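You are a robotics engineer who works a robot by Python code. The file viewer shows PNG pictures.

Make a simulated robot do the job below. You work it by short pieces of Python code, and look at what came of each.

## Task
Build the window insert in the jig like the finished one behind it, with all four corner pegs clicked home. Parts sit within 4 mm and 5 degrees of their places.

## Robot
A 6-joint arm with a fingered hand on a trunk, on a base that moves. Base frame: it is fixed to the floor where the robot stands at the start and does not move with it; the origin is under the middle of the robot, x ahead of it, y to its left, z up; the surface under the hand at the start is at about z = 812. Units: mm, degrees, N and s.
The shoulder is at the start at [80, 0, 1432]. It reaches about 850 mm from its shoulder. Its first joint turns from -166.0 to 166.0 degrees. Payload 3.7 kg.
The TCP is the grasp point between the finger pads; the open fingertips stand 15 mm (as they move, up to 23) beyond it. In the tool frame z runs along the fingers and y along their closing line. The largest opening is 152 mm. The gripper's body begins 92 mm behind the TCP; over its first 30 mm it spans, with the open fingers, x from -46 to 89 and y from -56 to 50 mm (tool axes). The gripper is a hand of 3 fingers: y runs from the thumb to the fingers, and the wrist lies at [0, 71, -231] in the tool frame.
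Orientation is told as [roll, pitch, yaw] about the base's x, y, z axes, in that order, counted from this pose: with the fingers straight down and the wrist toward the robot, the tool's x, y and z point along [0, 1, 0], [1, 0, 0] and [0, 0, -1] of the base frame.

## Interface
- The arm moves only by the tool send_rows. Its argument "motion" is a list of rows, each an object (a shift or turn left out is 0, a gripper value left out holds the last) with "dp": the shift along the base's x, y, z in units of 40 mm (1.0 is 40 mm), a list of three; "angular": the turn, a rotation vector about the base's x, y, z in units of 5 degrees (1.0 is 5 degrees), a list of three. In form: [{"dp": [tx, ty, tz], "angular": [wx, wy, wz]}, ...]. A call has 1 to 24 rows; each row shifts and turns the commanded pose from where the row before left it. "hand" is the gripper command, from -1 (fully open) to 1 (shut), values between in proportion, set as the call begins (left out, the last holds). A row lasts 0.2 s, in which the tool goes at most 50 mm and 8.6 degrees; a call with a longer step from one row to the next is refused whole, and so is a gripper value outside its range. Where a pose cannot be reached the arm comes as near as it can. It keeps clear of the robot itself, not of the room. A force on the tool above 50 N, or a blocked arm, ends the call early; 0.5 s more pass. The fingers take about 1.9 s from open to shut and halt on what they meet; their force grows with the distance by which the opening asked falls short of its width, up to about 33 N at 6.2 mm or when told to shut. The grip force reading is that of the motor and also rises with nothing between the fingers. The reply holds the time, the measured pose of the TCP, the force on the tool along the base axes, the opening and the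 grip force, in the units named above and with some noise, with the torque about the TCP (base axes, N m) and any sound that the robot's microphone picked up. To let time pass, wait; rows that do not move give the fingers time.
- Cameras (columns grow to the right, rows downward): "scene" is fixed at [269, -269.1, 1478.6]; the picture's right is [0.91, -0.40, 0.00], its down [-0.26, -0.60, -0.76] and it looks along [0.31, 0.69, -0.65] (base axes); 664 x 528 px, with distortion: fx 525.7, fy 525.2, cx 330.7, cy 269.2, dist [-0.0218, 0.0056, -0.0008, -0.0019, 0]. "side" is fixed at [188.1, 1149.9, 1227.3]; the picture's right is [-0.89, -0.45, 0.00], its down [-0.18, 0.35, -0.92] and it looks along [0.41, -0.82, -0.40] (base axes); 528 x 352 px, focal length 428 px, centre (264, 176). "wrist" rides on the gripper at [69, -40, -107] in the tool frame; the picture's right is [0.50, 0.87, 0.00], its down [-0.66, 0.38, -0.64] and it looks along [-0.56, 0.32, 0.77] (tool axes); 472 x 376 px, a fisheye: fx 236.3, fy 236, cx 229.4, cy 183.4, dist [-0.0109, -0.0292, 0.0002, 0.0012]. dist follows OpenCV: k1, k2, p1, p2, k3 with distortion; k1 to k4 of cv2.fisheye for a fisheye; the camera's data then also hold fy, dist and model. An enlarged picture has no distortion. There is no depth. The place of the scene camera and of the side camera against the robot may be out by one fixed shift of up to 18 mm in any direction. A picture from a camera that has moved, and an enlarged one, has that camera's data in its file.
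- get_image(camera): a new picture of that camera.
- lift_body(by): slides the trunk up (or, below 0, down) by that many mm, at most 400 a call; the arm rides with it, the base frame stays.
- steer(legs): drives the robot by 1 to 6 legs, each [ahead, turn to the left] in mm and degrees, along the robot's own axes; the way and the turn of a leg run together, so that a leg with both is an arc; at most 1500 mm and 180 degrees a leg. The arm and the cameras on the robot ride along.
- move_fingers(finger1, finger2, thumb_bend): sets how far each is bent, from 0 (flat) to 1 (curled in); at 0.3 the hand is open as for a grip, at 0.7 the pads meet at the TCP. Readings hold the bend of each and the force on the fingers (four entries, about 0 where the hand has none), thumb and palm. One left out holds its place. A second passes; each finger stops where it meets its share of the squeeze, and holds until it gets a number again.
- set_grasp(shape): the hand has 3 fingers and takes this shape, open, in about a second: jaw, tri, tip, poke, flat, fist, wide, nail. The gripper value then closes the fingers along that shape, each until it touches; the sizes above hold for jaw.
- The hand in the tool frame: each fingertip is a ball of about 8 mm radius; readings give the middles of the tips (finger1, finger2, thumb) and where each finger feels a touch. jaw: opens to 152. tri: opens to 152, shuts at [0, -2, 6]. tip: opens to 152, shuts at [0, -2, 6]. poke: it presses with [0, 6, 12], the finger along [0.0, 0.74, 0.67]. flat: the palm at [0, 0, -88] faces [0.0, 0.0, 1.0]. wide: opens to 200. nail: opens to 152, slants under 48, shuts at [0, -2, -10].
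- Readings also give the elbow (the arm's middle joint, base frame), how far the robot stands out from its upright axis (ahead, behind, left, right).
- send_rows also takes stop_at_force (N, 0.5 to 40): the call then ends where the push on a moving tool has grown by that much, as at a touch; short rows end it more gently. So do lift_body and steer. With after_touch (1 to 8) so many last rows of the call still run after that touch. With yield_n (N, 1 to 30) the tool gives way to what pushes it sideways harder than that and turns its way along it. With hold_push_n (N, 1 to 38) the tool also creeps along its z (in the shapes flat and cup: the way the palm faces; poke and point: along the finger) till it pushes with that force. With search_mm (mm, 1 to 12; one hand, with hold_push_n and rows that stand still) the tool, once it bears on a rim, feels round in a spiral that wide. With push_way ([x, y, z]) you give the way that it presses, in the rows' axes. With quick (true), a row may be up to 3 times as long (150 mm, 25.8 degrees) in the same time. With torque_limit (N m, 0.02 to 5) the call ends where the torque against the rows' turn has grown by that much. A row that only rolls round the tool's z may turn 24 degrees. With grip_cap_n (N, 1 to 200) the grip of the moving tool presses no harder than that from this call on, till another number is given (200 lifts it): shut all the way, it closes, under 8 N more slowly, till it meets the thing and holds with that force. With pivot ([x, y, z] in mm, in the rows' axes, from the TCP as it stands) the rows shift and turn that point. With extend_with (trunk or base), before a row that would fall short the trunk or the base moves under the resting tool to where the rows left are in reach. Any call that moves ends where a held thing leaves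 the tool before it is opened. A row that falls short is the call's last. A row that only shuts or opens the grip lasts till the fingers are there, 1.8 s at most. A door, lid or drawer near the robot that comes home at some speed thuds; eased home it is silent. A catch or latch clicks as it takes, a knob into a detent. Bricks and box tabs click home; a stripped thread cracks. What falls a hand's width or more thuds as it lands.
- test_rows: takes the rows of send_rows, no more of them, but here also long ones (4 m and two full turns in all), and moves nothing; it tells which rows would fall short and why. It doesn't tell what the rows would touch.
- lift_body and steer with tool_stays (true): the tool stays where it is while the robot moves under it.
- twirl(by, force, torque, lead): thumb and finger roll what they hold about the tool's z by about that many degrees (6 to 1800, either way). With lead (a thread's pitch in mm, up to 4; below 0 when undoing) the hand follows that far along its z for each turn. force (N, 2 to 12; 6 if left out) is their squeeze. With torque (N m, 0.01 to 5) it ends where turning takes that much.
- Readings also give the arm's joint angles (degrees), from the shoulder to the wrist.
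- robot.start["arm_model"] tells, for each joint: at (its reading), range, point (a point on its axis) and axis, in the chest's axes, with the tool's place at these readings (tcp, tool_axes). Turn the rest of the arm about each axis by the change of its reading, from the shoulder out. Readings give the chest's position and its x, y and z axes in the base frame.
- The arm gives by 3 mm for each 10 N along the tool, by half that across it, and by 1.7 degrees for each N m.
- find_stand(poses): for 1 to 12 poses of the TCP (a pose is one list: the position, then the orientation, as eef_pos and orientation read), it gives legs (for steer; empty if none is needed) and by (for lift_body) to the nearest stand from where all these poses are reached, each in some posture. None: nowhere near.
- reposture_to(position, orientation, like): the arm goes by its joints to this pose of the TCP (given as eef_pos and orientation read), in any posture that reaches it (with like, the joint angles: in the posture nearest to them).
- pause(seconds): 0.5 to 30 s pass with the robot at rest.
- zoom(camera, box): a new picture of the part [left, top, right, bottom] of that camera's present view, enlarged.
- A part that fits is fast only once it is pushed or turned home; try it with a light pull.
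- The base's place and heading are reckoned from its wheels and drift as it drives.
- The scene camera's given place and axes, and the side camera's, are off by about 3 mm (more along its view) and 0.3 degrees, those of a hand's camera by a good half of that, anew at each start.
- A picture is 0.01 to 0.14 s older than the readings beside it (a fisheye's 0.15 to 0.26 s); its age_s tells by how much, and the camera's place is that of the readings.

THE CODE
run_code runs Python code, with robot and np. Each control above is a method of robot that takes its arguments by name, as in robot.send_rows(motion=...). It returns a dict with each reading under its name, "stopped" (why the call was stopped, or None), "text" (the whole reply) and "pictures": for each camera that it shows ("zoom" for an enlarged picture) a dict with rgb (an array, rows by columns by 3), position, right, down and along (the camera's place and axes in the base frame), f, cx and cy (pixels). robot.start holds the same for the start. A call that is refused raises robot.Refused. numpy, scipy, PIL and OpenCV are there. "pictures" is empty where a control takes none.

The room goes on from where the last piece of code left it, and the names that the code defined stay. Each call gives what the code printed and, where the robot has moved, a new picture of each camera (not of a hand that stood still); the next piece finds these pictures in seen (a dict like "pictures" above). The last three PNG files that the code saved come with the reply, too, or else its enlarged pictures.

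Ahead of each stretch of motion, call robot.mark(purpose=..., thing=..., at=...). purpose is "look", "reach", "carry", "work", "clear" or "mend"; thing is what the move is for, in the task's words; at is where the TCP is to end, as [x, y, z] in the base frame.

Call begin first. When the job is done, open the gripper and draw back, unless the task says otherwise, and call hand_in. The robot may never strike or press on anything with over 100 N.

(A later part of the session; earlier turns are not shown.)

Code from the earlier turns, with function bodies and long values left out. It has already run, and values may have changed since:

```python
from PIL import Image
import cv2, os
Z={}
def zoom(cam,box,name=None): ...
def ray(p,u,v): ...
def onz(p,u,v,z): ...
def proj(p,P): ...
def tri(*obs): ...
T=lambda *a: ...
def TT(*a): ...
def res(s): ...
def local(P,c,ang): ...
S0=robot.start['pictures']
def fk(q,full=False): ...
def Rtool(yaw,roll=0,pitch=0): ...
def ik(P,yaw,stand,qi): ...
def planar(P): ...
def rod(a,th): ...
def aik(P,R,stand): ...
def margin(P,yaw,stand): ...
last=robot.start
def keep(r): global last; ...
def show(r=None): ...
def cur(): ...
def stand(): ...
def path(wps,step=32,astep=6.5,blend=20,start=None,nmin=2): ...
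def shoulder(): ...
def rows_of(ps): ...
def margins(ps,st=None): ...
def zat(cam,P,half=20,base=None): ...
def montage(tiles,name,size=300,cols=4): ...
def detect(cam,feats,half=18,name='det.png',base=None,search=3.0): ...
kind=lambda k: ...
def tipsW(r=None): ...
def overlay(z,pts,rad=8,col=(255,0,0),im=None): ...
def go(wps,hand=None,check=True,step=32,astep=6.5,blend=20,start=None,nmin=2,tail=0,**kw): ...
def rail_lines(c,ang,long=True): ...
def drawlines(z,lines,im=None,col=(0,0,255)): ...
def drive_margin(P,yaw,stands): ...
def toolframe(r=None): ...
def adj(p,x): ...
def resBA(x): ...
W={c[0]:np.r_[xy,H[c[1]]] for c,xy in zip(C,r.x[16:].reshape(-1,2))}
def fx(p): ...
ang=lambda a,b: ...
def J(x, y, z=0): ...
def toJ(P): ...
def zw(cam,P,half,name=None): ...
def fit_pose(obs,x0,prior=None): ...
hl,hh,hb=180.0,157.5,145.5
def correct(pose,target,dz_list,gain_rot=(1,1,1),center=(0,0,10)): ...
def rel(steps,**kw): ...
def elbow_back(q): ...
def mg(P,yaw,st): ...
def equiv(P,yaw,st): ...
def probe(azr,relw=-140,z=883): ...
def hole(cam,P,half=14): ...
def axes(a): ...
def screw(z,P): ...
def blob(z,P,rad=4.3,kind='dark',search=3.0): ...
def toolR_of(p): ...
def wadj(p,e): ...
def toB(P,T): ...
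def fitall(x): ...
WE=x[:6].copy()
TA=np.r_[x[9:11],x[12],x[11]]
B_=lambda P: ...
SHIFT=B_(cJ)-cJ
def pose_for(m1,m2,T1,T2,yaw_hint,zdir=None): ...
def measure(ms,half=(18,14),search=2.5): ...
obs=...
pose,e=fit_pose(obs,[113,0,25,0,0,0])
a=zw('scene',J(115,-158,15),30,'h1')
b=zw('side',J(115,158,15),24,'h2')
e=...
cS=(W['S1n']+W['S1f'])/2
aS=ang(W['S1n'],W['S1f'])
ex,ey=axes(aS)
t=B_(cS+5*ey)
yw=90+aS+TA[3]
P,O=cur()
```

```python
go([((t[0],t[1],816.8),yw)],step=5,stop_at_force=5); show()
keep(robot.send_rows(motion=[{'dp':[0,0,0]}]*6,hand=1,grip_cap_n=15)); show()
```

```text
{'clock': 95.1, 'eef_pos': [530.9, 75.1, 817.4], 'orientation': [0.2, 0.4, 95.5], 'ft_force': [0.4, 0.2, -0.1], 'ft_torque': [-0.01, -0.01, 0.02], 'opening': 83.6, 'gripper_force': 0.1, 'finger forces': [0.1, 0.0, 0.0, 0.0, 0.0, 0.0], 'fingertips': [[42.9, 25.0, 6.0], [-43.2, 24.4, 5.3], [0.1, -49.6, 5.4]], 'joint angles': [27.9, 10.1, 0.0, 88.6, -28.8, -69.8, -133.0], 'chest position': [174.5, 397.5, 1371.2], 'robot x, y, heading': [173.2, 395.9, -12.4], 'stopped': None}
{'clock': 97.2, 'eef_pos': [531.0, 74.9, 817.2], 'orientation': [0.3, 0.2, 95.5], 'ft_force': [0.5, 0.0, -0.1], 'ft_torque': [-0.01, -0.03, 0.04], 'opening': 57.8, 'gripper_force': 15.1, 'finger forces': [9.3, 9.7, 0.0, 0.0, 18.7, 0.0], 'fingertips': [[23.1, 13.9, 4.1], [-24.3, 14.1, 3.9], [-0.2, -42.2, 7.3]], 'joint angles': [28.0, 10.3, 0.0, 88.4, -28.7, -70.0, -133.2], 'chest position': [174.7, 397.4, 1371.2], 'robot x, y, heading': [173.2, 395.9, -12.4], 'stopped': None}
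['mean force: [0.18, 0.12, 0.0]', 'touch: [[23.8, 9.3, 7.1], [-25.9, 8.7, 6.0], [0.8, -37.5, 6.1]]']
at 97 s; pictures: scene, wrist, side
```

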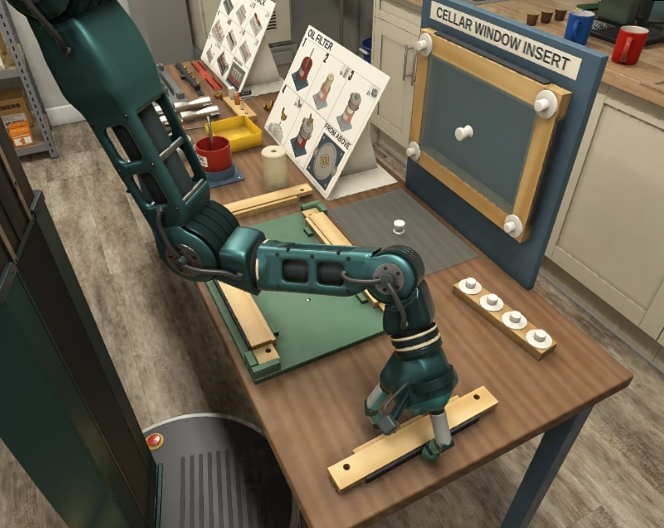

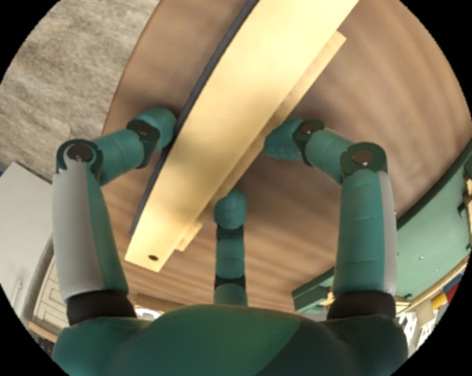

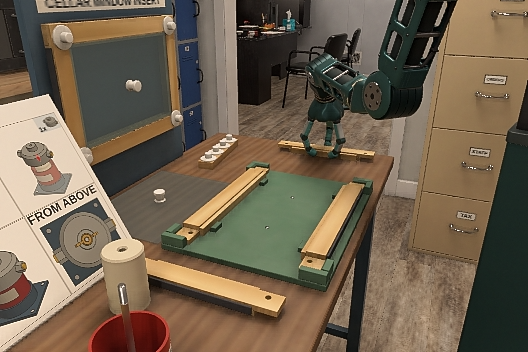

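```python
cS0=(W['S1n']+W['S1f'])/2
for nm,n,u,v,z in [('top inner N','endsN',367,386,823.6),('top outer N','endsN',417,471,823.6),('ledge inner N','endsN',467,314,819.6),('body bottom outer N','endsN',505,451,803.6),('top inner F','endsF',381,345,823.6),('top outer F','endsF',448,414,823.6),('ledge inner F','endsF',268,386,819.6)]:
    print(nm,local(onz(fx(Z[n]),u,v,z),cS0,aS))
cS2=(W['S2n']+W['S2f'])/2; aS2=ang(W['S2n'],W['S2f'])
for nm,n,u,v,z in [('ledge bottom N','jC',307,126,803.6),('body bottom N','jC',274,121,803.6),('ledge bottom F','jD',249,185,803.6),('body bottom F','jD',264,166,803.6)]:
    print(nm,local(onz(fx(Z[n]),u,v,z),cS2,aS2))
P,R=toolframe(); ms=[]
for k in('S1n','S1f'):
    z=zw('scene',W[k],18); e=blob(z,W[k],search=3.5); X=onz(z,*e[0],W[k][2]); ms.append(R.T@(B_(X)-P))
print(ms)
Pt,Ot=pose_for(ms[0],ms[1],B_(J(-112,-157.8,45)),B_(J(112.8,-157.8,45)),93); print(Pt,Ot)
robot.mark(purpose='carry',thing='first short rail',at=[float(Pt[0]),float(Pt[1]),829])
w=[((P[0],P[1],868),95.3),((Pt[0]+2,Pt[1]-15,870),Ot),(Pt,Ot)]
print(margins(path(w,step=24,blend=18)))
go(w,step=24,blend=18); show()
tiles=[]; Y=measure(ms); montage(tiles,'det.png')
```

```text
top inner N [-135.42   10.78  823.6 ]
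top outer N [-135.54  -22.77  823.6 ]
ledge inner N [-91.6  19.  819.6]
body bottom outer N [-101.33  -22.49  803.6 ]
top inner F [135.13  10.82 823.6 ]
top outer F [135.39 -22.45 823.6 ]
ledge inner F [ 91.89  18.74 819.6 ]
ledge bottom N [-91.3  -17.66 803.6 ]
body bottom N [-100.3    -9.78  803.6 ]
ledge bottom F [ 91.23 -18.15 803.6 ]
body bottom F [100.97  -9.43 803.6 ]
[array([112.85, -10.34,  -2.25]), array([-112.27,  -10.94,   -3.43])]
[501.77 302.43 854.24] [np.float64(0.2994686939891589), np.float64(-0.0007924120278842254), np.float64(93.0374326497192)]
[39. 38. 36. 34. 32. 30. 27. 25. 22. 19. 17. 13. 12. 12.]
{'clock': 100.3, 'eef_pos': [502.3, 300.4, 854.1], 'orientation': [0.3, 0.2, 93.0], 'ft_force': [1.0, 0.0, -0.6], 'ft_torque': [-0.01, 0.03, -0.01], 'opening': 57.8, 'gripper_force': 14.7, 'finger forces': [9.2, 9.2, 0.0, 0.0, 18.6, 0.1], 'fingertips': [[23.1, 13.9, 4.1], [-24.3, 14.1, 3.9], [0.2, -42.8, 7.0]], 'joint angles': [-11.1, -7.7, 0.0, 117.3, -41.3, -102.3, -106.4], 'chest position': [174.6, 397.5, 1371.2], 'robot x, y, heading': [173.2, 395.9, -12.4], 'stopped': None}
['touch: [[23.8, 8.7, 6.4], [-24.3, 9.1, 5.9], [0.8, -37.1, 6.3]]']
jig [-111.56 -157.21   45.58] hand [112.66  -7.78  -2.94] [0.04, 0.04]
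jig [ 113.21 -157.93   45.54] hand [-112.09   -8.95   -4.07] [0.02, 0.02]
at 100 s; pictures: scene, wrist, side, det.png
```

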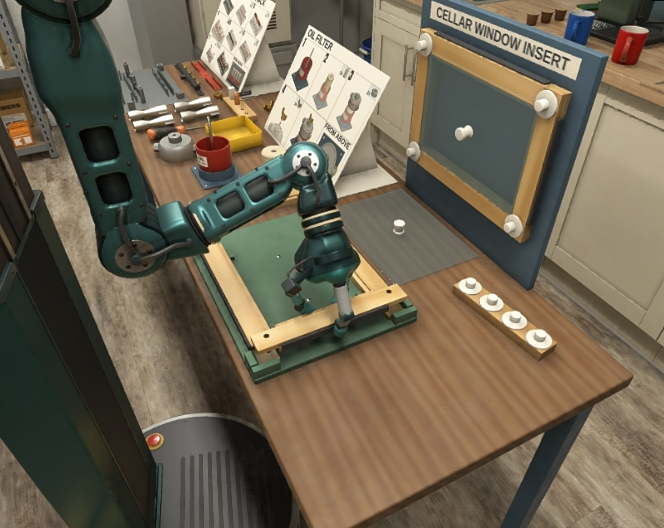

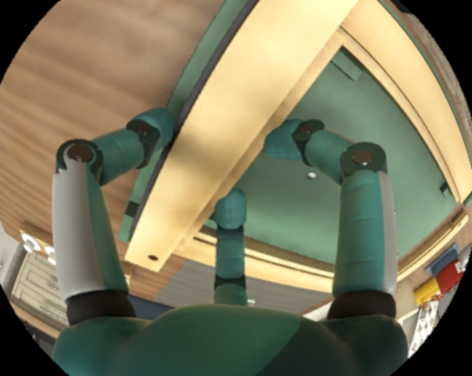

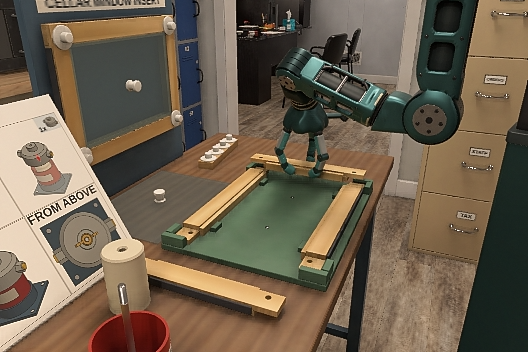

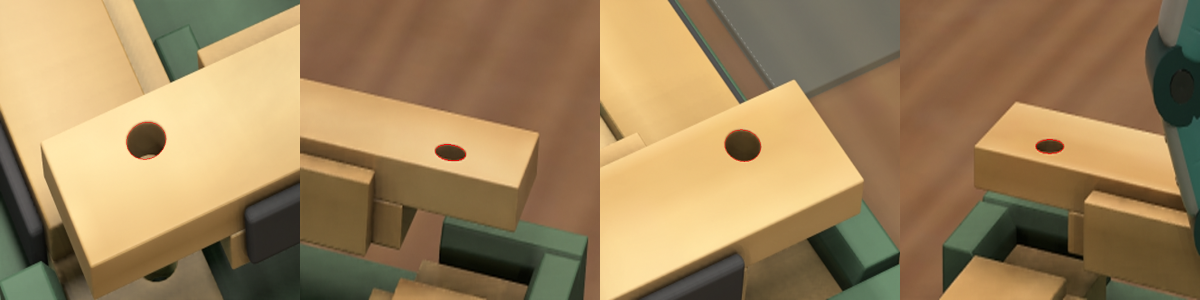

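```python
rel([(-0.4,-0.2,-3,0,0,0.15)]+[(0,0,-4)]*4+[(0,0,-2.5)]*4,stop_at_force=7); show()
tiles=[]; Y=measure([m+[0,2,0] for m in ms]); montage(tiles,'det.png')
```

```text
{'clock': 102.1, 'eef_pos': [503.3, 302.9, 836.8], 'orientation': [0.3, 0.1, 93.0], 'ft_force': [-0.3, 0.0, -0.3], 'ft_torque': [0.01, -0.01, 0.01], 'opening': 57.8, 'gripper_force': 15.1, 'finger forces': [9.4, 9.9, 0.1, 0.1, 19.4, 0.0], 'fingertips': [[23.1, 13.9, 4.1], [-24.3, 14.1, 3.9], [0.2, -44.0, 6.1]], 'joint angles': [-11.4, -8.2, 0.0, 114.3, -40.8, -99.8, -103.8], 'chest position': [175.2, 397.1, 1371.0], 'robot x, y, heading': [173.2, 395.9, -12.4], 'stopped': "stopped in row 7: the force on the tool changed by as much as was asked; the commanded pose now lies on the row's line, as far along as the tool got"}
['touch: [[24.2, 8.1, 7.5], [-24.0, 7.7, 5.3], [0.0, -38.4, 6.3]]', "stopped in row 7: the force on the tool changed by as much as was asked; the commanded pose now lies on the row's line, as far along as the tool got"]
jig [-111.25 -156.7    29.02] hand [113.49  -9.71  -3.69] [0.05, 0.05]
jig [ 113.51 -157.08   30.07] hand [-111.26  -10.55   -5.91] [0.05, 0.05]
at 102 s; pictures: scene, wrist, side, det.png
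```

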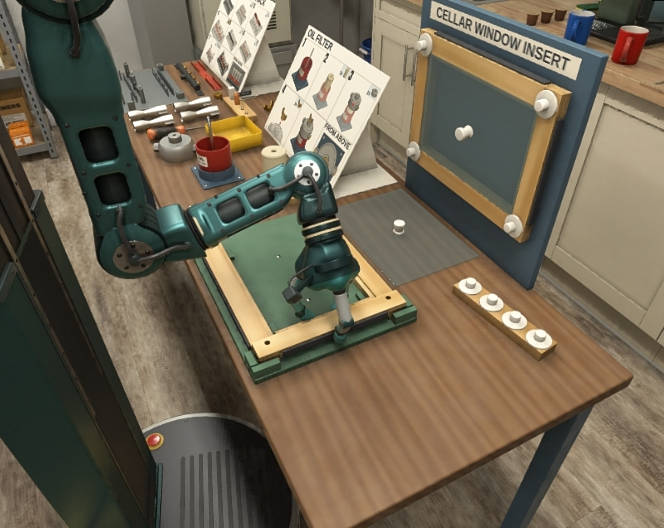

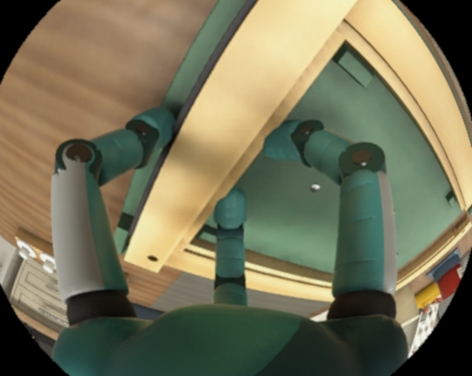

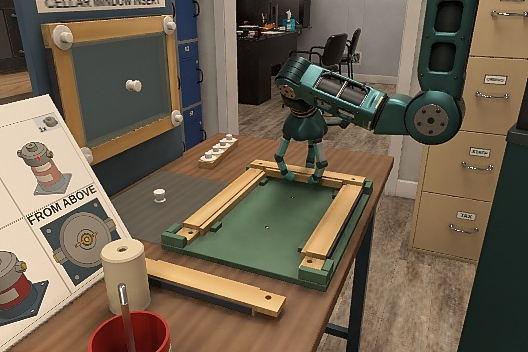

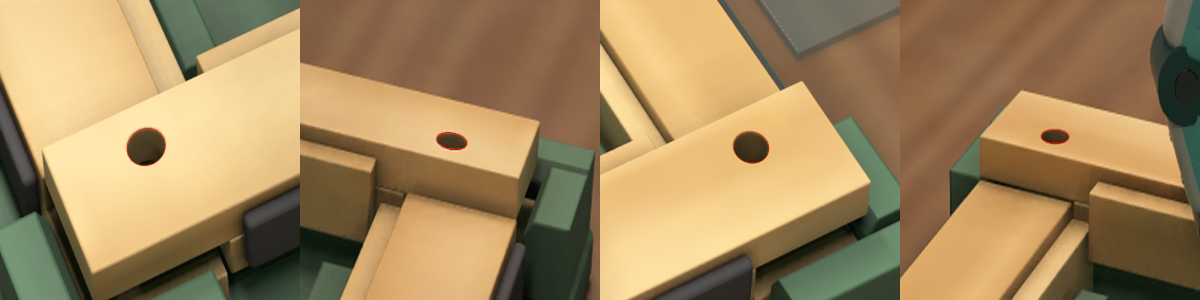

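```python
rel([(-1.2,-0.8,0),(0,0,0)]+[(0,0,-2)]*6,stop_at_force=7); show()
tiles=[]; Y=measure([m+[0,1,0] for m in ms]); montage(tiles,'det.png')
```

```text
{'clock': 104.2, 'eef_pos': [502.7, 300.5, 828.5], 'orientation': [0.1, 0.4, 92.9], 'ft_force': [-0.5, 0.9, 4.0], 'ft_torque': [-0.17, 0.02, 0.04], 'opening': 58.3, 'gripper_force': 14.9, 'finger forces': [9.6, 10.6, 0.0, 0.1, 19.3, 0.1], 'fingertips': [[24.0, 14.2, 3.2], [-24.0, 14.5, 3.7], [0.2, -44.0, 6.1]], 'joint angles': [-11.3, -8.4, 0.0, 112.2, -40.8, -97.9, -102.4], 'chest position': [173.7, 397.6, 1371.8], 'robot x, y, heading': [173.2, 395.9, -12.4], 'stopped': None}
['touch: [[24.5, 7.5, 7.5], [-24.5, 8.3, 6.6], [0.0, -38.4, 5.2]]']
jig [-111.68 -157.62   20.33] hand [113.17  -8.48  -3.65] [0.05, 0.05]
jig [ 113.09 -158.02   20.33] hand [-111.6    -8.93   -4.05] [0.02, 0.02]
at 104 s; pictures: scene, wrist, side, det.png
```

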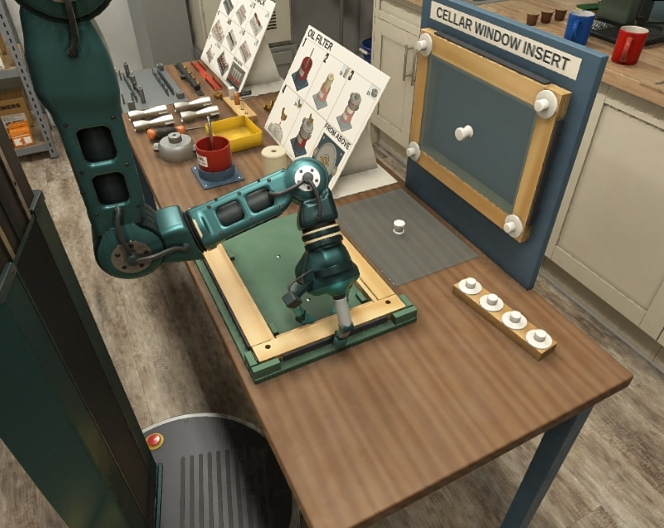

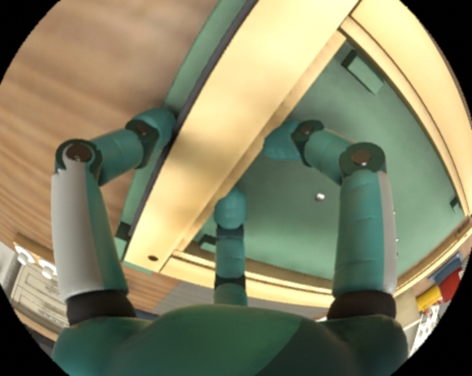

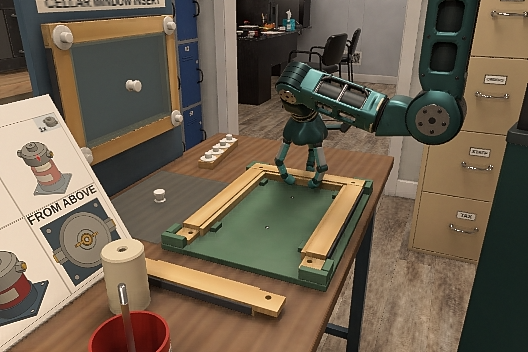

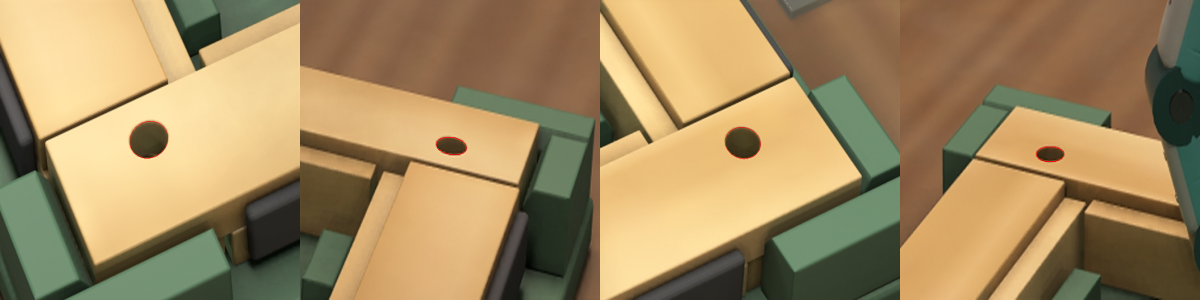

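```python
P,O=cur()
robot.mark(purpose='clear',thing='first short rail',at=[float(P[0]),float(P[1]),890])
rel([(0,0,0)]*4+[(0,0,8),(0,0,18),(0,0,22),(0,0,14)],hand=-0.1); show()
zc=fx(Z['cyl'])
print('plate',[B_(onz(zc,u,v,807)) for u,v in[(150,403),(311,363),(96,313)]])
X,e=tri((zc,182,217),(fx(S0['side']),130,328)); print('can top',B_(X),e)
print('cyl',B_(tri((zc,428,246),(fx(S0['side']),122,249))[0]))
for k in('S2n','S2f'):
    o=hole('side',W[k]); print(k,None if o is None else onz(*o,W[k][2])-W[k])
ex,ey=axes(aS2); t=B_(cS2-5*ey); yw=aS2-90+TA[3]; print(t,yw)
st=stand(); qa=aik(cur()[0],Rtool(93),st)[0]; qb=aik([t[0],t[1],890],Rtool(yw),st)[0]; print(qa,qb)
Rz=rod([0,0,1],np.radians(st[2]))
for s in np.linspace(0,1,11):
    p,R=fk(qa+(qb-qa)*s); p=Rz@p+[st[0],st[1],st[3]]; R=Rz@R
    pts=p+np.array([[43,25,14],[-43,25,14],[0,-50,14],[85,-50,-110]])@R.T
    print(p,np.degrees(np.arccos(np.clip(-R[2,2],-1,1))).round(),'lowest',pts[:,2].min().round(),'max x',pts[:,0].max().round())
```

```text
{'clock': 107.9, 'eef_pos': [498.4, 301.1, 889.4], 'orientation': [0.3, 0.0, 92.9], 'ft_force': [0.3, 1.2, 0.0], 'ft_torque': [-0.02, -0.02, -0.01], 'opening': 83.6, 'gripper_force': 0.0, 'finger forces': [0.0, 0.1, 0.0, 0.0, 0.1, 0.1], 'fingertips': [[43.2, 25.3, 5.9], [-42.9, 24.5, 6.1], [0.0, -49.8, 5.9]], 'joint angles': [-10.8, -6.5, 0.0, 124.2, -42.5, -108.1, -112.1], 'chest position': [175.1, 396.0, 1372.2], 'robot x, y, heading': [173.2, 395.9, -12.4], 'stopped': None}
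plate [array([418.08, 841.18, 803.48]), array([518.79, 845.42, 803.48]), array([412.6 , 960.97, 803.48])]
can top [467.5  898.29 889.86] [3.15, 3.15]
cyl [582.45 790.   895.24]
S2n [ 0.29 -0.31  0.  ]
S2f None
[508.79 709.48 820.08] -87.22540518954392
[ -10.81   -6.6   124.33  -42.4  -108.11 -111.82] [-57.34  13.63  99.76  28.58 -84.73 136.9 ]
[498.3  301.15 889.38] 0.0 lowest 875.0 max x 540.0
[565.6  347.7  888.42] 18.0 lowest 867.0 max x 613.0
[621.47 394.77 899.84] 34.0 lowest 870.0 max x 670.0
[663.08 437.59 916.97] 47.0 lowest 877.0 max x 708.0
[689.61 474.1  932.16] 56.0 lowest 885.0 max x 728.0
[700.98 505.64 939.08] 60.0 lowest 889.0 max x 730.0
[696.76 536.14 934.73] 58.0 lowest 886.0 max x 728.0
[675.78 570.17 920.64] 50.0 lowest 879.0 max x 717.0
[636.8  610.83 902.67] 36.0 lowest 871.0 max x 685.0
[580.05 658.23 889.48] 19.0 lowest 868.0 max x 630.0
[508.76 709.47 889.98] 0.0 lowest 876.0 max x 591.0
at 108 s; pictures: scene, wrist, side, 209_zoom.png, 210_zoom.png
```

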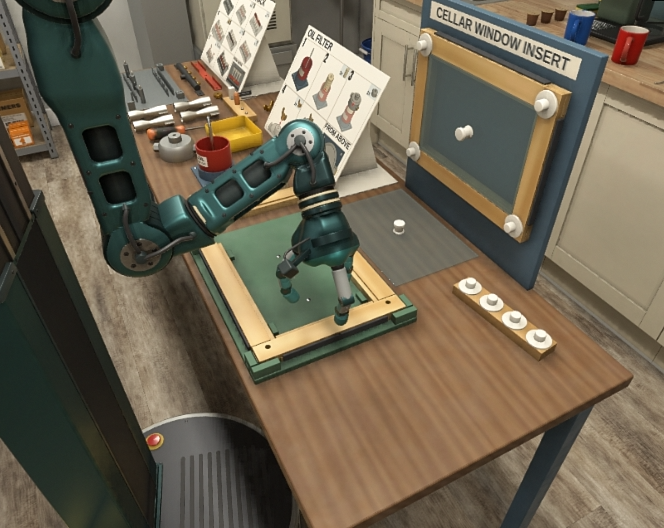

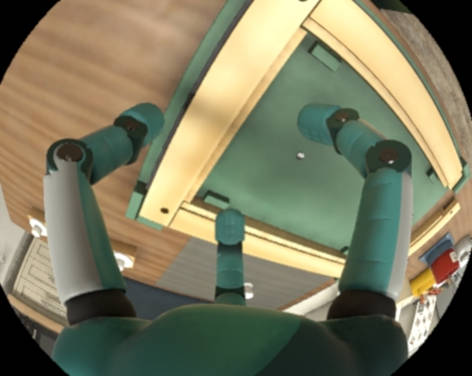

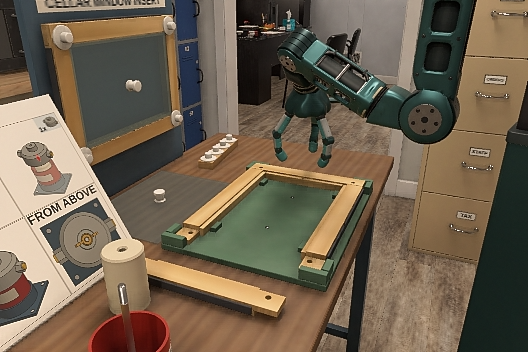

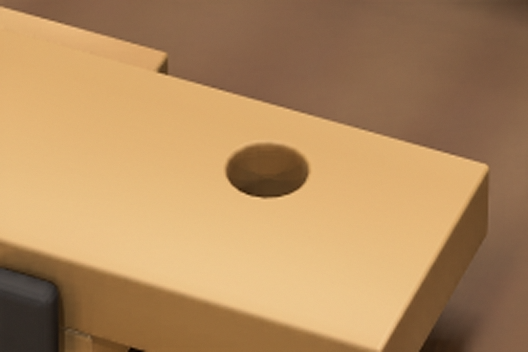

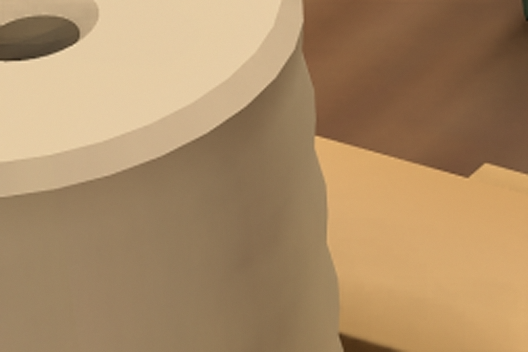

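```python
robot.mark(purpose='reach',thing='second short rail',at=[float(t[0]),float(t[1]),817])
qb=aik([t[0],t[1],885],Rtool(yw),stand())[0]
keep(robot.reposture_to(position=[float(t[0]),float(t[1]),885],orientation=[0,0,float(yw)],like=[float(x) for x in np.insert(qb,2,0)])); show()
def wpic(p=None):
    p=dict(p or seen['wrist']); p['_R']=toolframe()[1]; return wadj(p,WE)
def wzoom(Pb,half=14):
    p=robot.get_image(camera='wrist')['pictures']['wrist']; z=zat('wrist',Pb,half,p); return None if z is None else wpic(z)
tiles=[]
for k in('S2n','S2f'):
    z=wzoom(B_(W[k]))
    if z is None: continue
    e=blob(z,B_(W[k])); im=z['rgb'].copy()
    if e: cv2.ellipse(im,e,(255,0,0),1); print(k,onz(z,*e[0],B_(W[k])[2])-B_(W[k]))
    tiles.append(im)
montage(tiles,'det.png')
```

```text
{'clock': 113.2, 'eef_pos': [507.8, 709.4, 884.6], 'orientation': [-0.1, -0.1, -87.2], 'ft_force': [0.0, -0.2, 0.1], 'ft_torque': [0.01, 0.02, 0.02], 'opening': 83.4, 'gripper_force': 0.1, 'finger forces': [0.0, 0.0, 0.1, 0.0, 0.1, 0.1], 'fingertips': [[43.2, 25.3, 5.9], [-42.9, 24.5, 6.1], [0.0, -49.8, 5.9]], 'joint angles': [-57.7, 13.1, 0.0, 99.4, 28.6, -84.0, 136.6], 'chest position': [175.1, 396.1, 1372.2], 'robot x, y, heading': [173.2, 395.9, -12.4], 'stopped': None}
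S2n [-2.5  -1.28  0.  ]
at 113 s; pictures: scene, wrist, side, det.png
```

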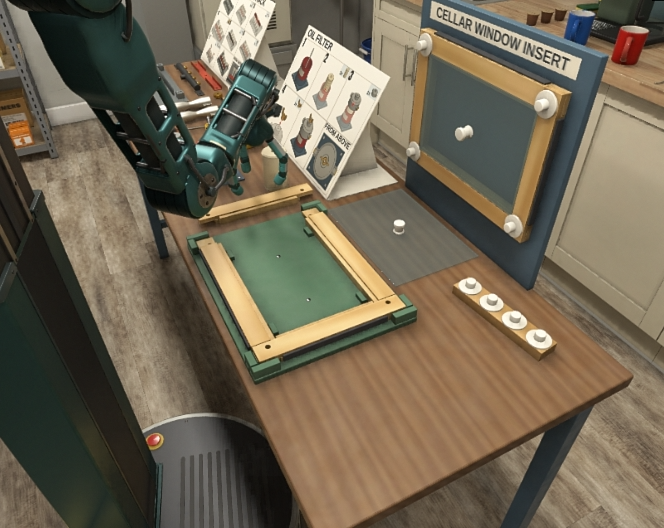

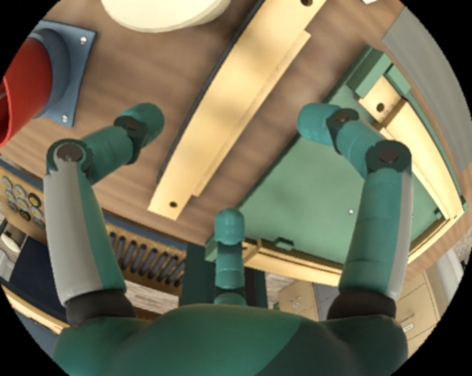

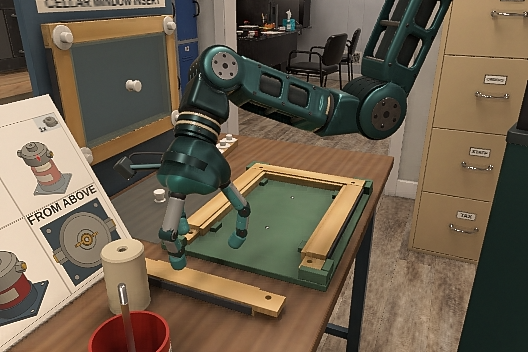

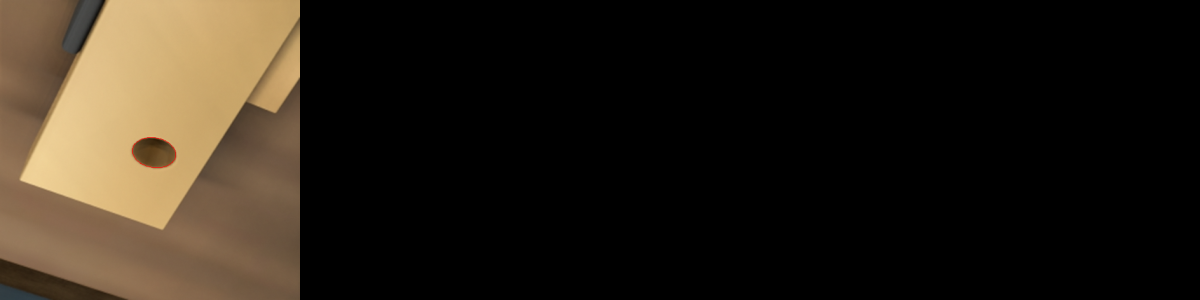

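```python
cam=seen['wrist']['position']; print(cam)
z=zw('side',cam-SHIFT+[0,20,-30],55); im=z['rgb'].copy()
im=overlay(z,[cam-SHIFT],rad=2,im=im); im=overlay(z,[cam-SHIFT+[0,0,-(cam[2]-68-895.3)]],rad=2,col=(0,255,0),im=im)
Image.fromarray(im).resize((1056,704)).save('a.png')
for s,c_ in((-1,'side'),(1,'side')):
    o=hole(c_,J(s*112.4,157.5,10.3)); print(toJ(onz(*o,825.9)) if o else None)
for s,c_ in((-1,'scene'),(1,'scene')):
    o=hole(c_,J(s*112.4,157.5,10.3)); print(toJ(onz(*o,825.9)) if o else None)
```

```text
[574.8 753.4 992.6]
[-111.6   157.89   10.3 ]
None
[-111.91  160.65   10.3 ]
[112.52 159.85  10.3 ]
at 113 s; pictures: a.png
```

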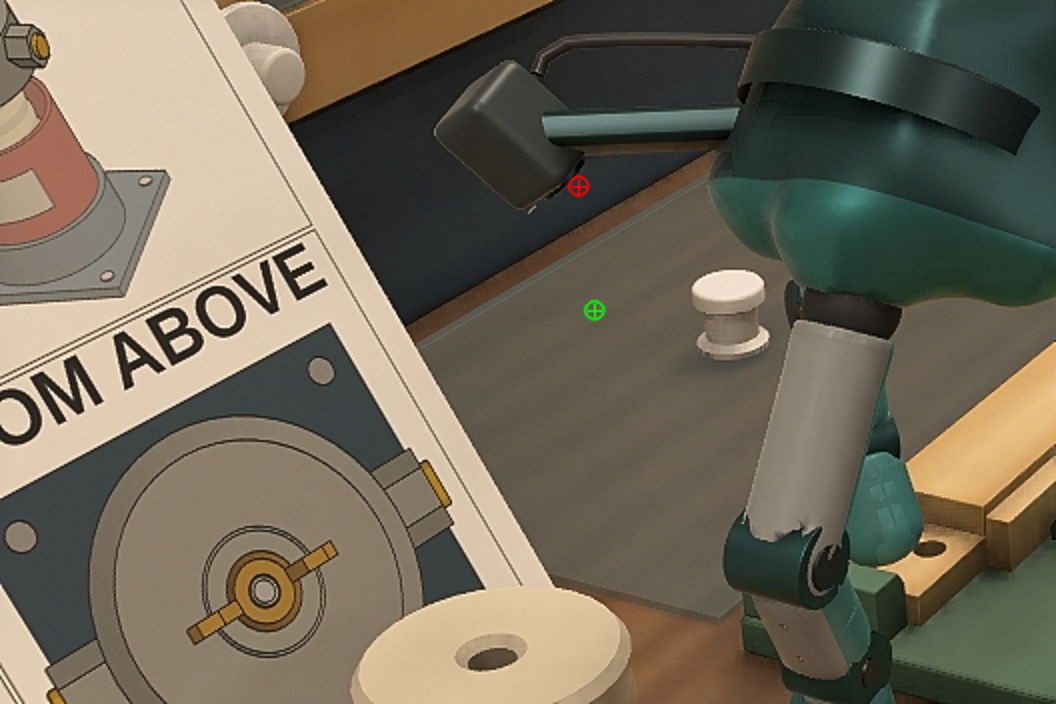

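```python
t2=t+[-1,-1.2,0]
go([((t2[0],t2[1],843),yw)],step=20)
go([((t2[0],t2[1],816.8),yw)],step=5,stop_at_force=5); show()
if last['stopped'] is None:
    keep(robot.send_rows(motion=[{'dp':[0,0,0]}]*6,hand=1,grip_cap_n=15)); show()
```

```text
{'clock': 116.2, 'eef_pos': [508.2, 707.2, 817.5], 'orientation': [0.1, 0.3, -87.2], 'ft_force': [0.0, 0.9, -0.7], 'ft_torque': [0.01, 0.01, -0.01], 'opening': 83.4, 'gripper_force': 0.1, 'finger forces': [0.0, 0.0, 0.1, 0.1, 0.1, 0.1], 'fingertips': [[43.2, 25.3, 5.9], [-42.9, 24.5, 6.1], [0.0, -49.8, 5.9]], 'joint angles': [-57.3, 11.0, 0.0, 87.4, 30.5, -71.4, 129.0], 'chest position': [175.0, 396.0, 1372.2], 'robot x, y, heading': [173.2, 395.9, -12.4], 'stopped': None}
{'clock': 118.7, 'eef_pos': [508.4, 707.7, 817.1], 'orientation': [0.1, 0.3, -87.2], 'ft_force': [-0.4, 0.3, -0.3], 'ft_torque': [0.02, 0.02, 0.03], 'opening': 58.8, 'gripper_force': 15.0, 'finger forces': [8.3, 9.4, 0.1, 0.0, 17.9, 0.0], 'fingertips': [[25.0, 15.0, 4.1], [-25.3, 14.2, 4.1], [-0.5, -41.5, 6.0]], 'joint angles': [-57.3, 11.0, 0.0, 87.3, 30.5, -71.3, 128.9], 'chest position': [175.1, 396.1, 1372.2], 'robot x, y, heading': [173.2, 395.9, -12.4], 'stopped': None}
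['mean force: [-0.04, -0.03, 0.03]', 'touch: [[26.2, 9.4, 5.2], [-24.9, 10.0, 5.9], [0.0, -36.9, 6.7]]']
at 119 s; pictures: scene, wrist, side
```

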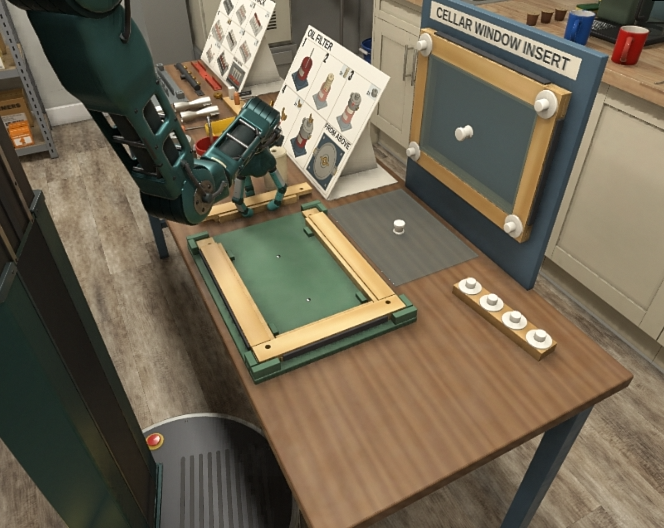

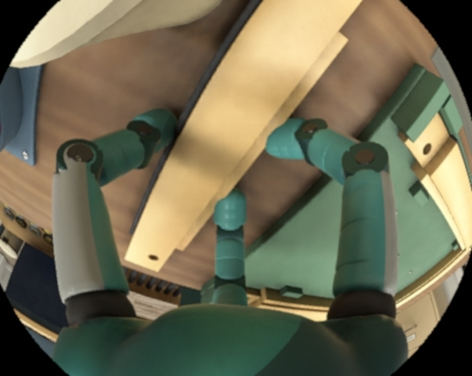

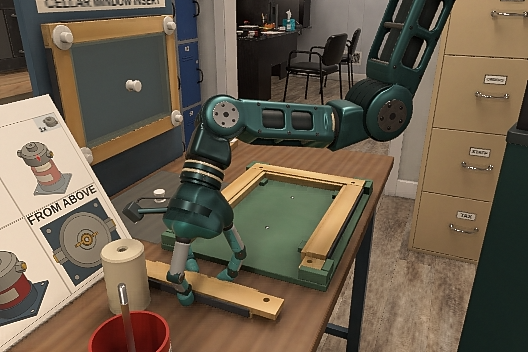

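```python
P,R=toolframe(); ms=[]
for k,cam in(('S2n','side'),('S2f','scene')):
    z=zw(cam,W[k]+[0,4,0],18); e=blob(z,W[k]+[0,4,0],search=3); X=onz(z,*e[0],W[k][2]+.3); ms.append(R.T@(B_(X)-P))
print(ms,np.linalg.norm(ms[0]-ms[1]))
Pt,Ot=pose_for(ms[0],ms[1],B_(J(-111.6,158.1,44)),B_(J(113.2,158.1,44)),-87); print(Pt,Ot)
robot.mark(purpose='carry',thing='second short rail',at=[float(Pt[0]),float(Pt[1]),829])
w=[((P[0],P[1],866),-87.2),((Pt[0]+1,Pt[1]+10,866),Ot),(Pt,Ot)]
print(margins(path(w,step=18,blend=16)))
go(w,step=18,blend=16); show()
tiles=[]; Y=measure(ms); montage(tiles,'det.png')
```

```text
[array([-111.13,  -12.56,   -3.41]), array([112.88, -11.05,  -3.02])] 224.01617352916517
[486.36 595.48 852.86] [np.float64(0.09796745237058069), np.float64(-0.0006622775993309823), np.float64(-86.72685016860929)]
[43. 42. 39. 36. 33. 32. 30. 29. 28. 26. 26. 27.]
{'clock': 121.4, 'eef_pos': [485.7, 595.6, 851.9], 'orientation': [0.3, -0.2, -86.7], 'ft_force': [-0.1, 0.0, -1.8], 'ft_torque': [-0.04, 0.0, 0.02], 'opening': 59.7, 'gripper_force': 14.2, 'finger forces': [8.9, 9.1, 0.1, 0.1, 17.9, 0.0], 'fingertips': [[25.8, 14.6, 5.0], [-25.8, 13.9, 3.3], [-0.5, -41.5, 6.0]], 'joint angles': [-44.5, -2.9, 0.0, 112.2, 34.1, -87.7, 123.7], 'chest position': [175.2, 396.1, 1372.2], 'robot x, y, heading': [173.2, 395.9, -12.4], 'stopped': None}
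['touch: [[25.7, 9.9, 4.7], [-25.8, 9.3, 5.6], [0.0, -36.9, 5.9]]']
one camera: jig [-112.21  154.66   42.6 ] predicted [-111.9   158.18   42.6 ]
jig [111.4  158.19  43.03] hand [112.14 -10.92  -2.65] [0.19, 0.19]
at 121 s; pictures: scene, wrist, side, det.png
```

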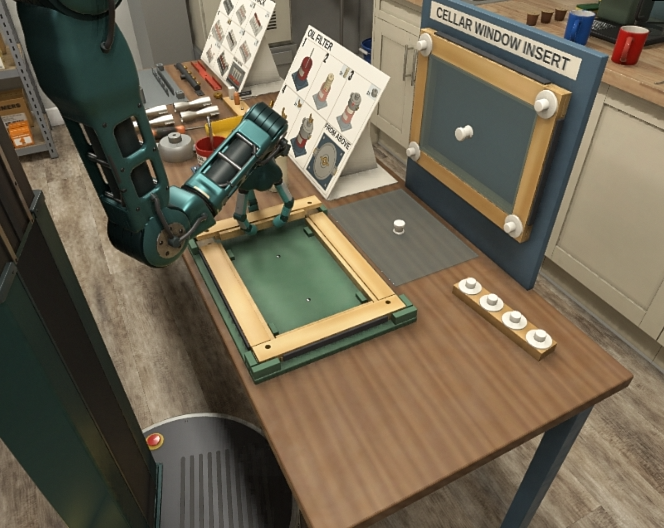

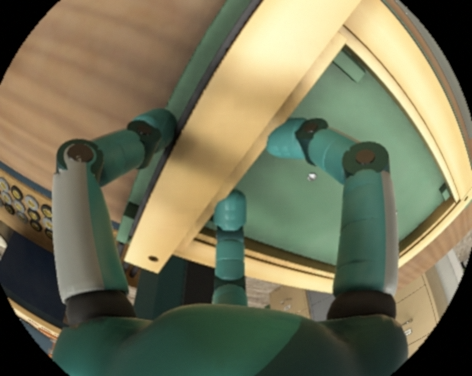

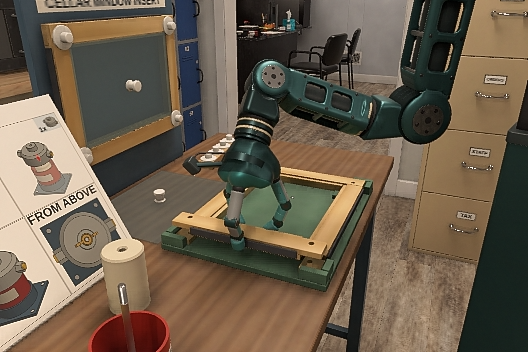

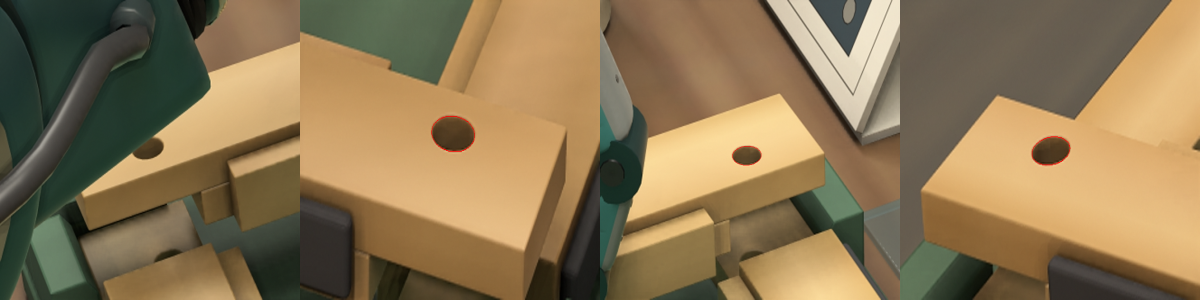

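```python
P,R=toolframe(); X=P+R@ms[0]; X=X-(B_(X)-X)
za=zw('scene',X,18); zb=zw('side',X,14); e=blob(zb,X); print(za['rgb'].shape)
Yn,er=tri((za,148/300*664,148/300*524),(zb,)+tuple(e[0])); print(toJ(Yn),er,np.linalg.norm(Yn-Y[1]))
Image.fromarray(overlay(za,[Yn],rad=4.3)).save('a.png')
```

```text
(524, 664, 3)
[-113.21  158.06   44.8 ] [0.03, 0.03] 224.61480202644145
at 121 s; pictures: a.png
```

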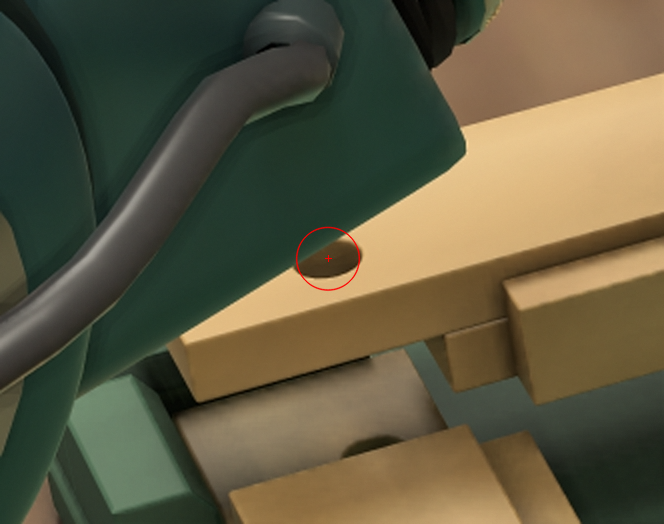

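```python
rel([(1.7,0.2,-3,0,-0.45,0),(0,0,-4),(0,0,-3),(0,0,-1.5)],stop_at_force=6); show()
ms=[R.T@(B_(Yn)-P),R.T@(B_(Y[1])-P)]
tiles=[]; Y=measure(ms); montage(tiles,'det.png')
```

```text
{'clock': 122.7, 'eef_pos': [487.7, 595.8, 842.5], 'orientation': [0.4, -0.2, -86.6], 'ft_force': [0.4, 1.3, -1.0], 'ft_torque': [-0.03, -0.01, -0.01], 'opening': 60.0, 'gripper_force': 14.4, 'finger forces': [9.2, 9.6, 0.0, 0.0, 18.7, 0.1], 'fingertips': [[25.8, 14.6, 5.0], [-25.8, 13.9, 3.3], [-0.5, -41.5, 6.0]], 'joint angles': [-44.2, -2.9, 0.0, 110.0, 34.2, -86.1, 122.2], 'chest position': [175.2, 396.1, 1372.2], 'robot x, y, heading': [173.2, 395.9, -12.4], 'stopped': None}
['touch: [[25.9, 9.9, 4.8], [-26.0, 9.0, 6.3], [0.2, -35.7, 5.4]]']
jig [-110.79  157.44   34.38] hand [-112.02  -11.89   -4.78] [0.1, 0.1]
jig [113.87 157.65  32.94] hand [112.62 -10.09  -1.77] [0.2, 0.2]
at 123 s; pictures: scene, wrist, side, det.png
```

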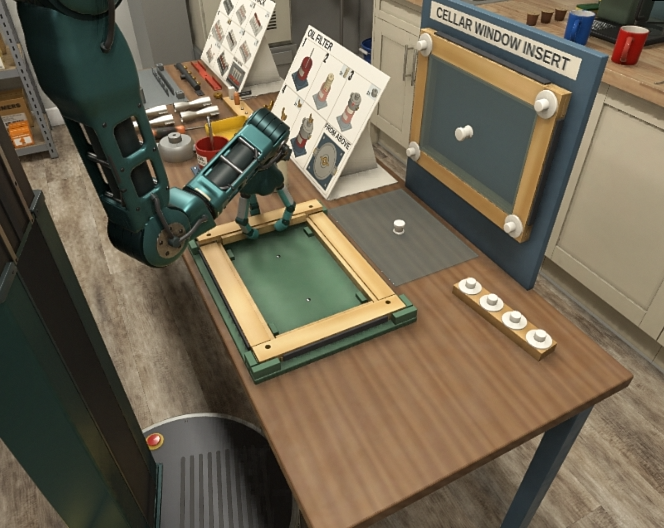

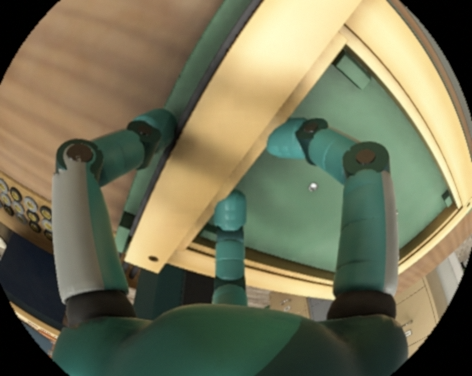

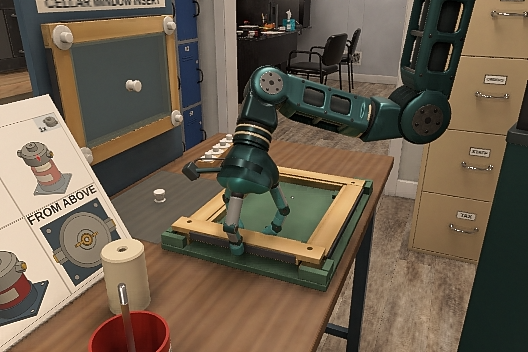

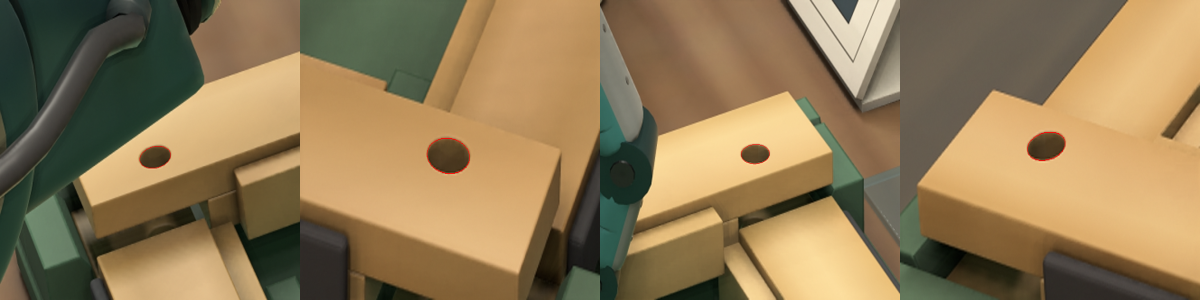

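```python
rel([(-0.7,0.6,-1)]+[(0,0,-2)]*7,stop_at_force=7); show()
tiles=[]; Y=measure(ms); montage(tiles,'det.png')
```

```text
{'clock': 124.8, 'eef_pos': [486.0, 595.8, 828.3], 'orientation': [0.5, 0.0, -86.7], 'ft_force': [-0.4, -0.2, 2.0], 'ft_torque': [0.02, 0.05, 0.01], 'opening': 59.9, 'gripper_force': 15.0, 'finger forces': [9.4, 10.1, 0.0, 0.0, 19.2, 0.0], 'fingertips': [[25.8, 14.6, 5.0], [-25.5, 14.8, 4.0], [0.4, -41.3, 5.7]], 'joint angles': [-44.3, -3.3, 0.0, 107.4, 34.5, -83.4, 120.5], 'chest position': [174.9, 396.8, 1372.3], 'robot x, y, heading': [173.2, 395.9, -12.4], 'stopped': None}
['touch: [[26.1, 10.1, 4.2], [-25.9, 9.3, 5.7], [-0.4, -35.7, 6.2]]']
jig [-111.75  157.73   20.5 ] hand [-111.29  -11.91   -5.25] [0.11, 0.11]
jig [112.92 157.81  20.4 ] hand [113.36 -10.36  -3.19] [0.21, 0.21]
at 125 s; pictures: scene, wrist, side, det.png
```

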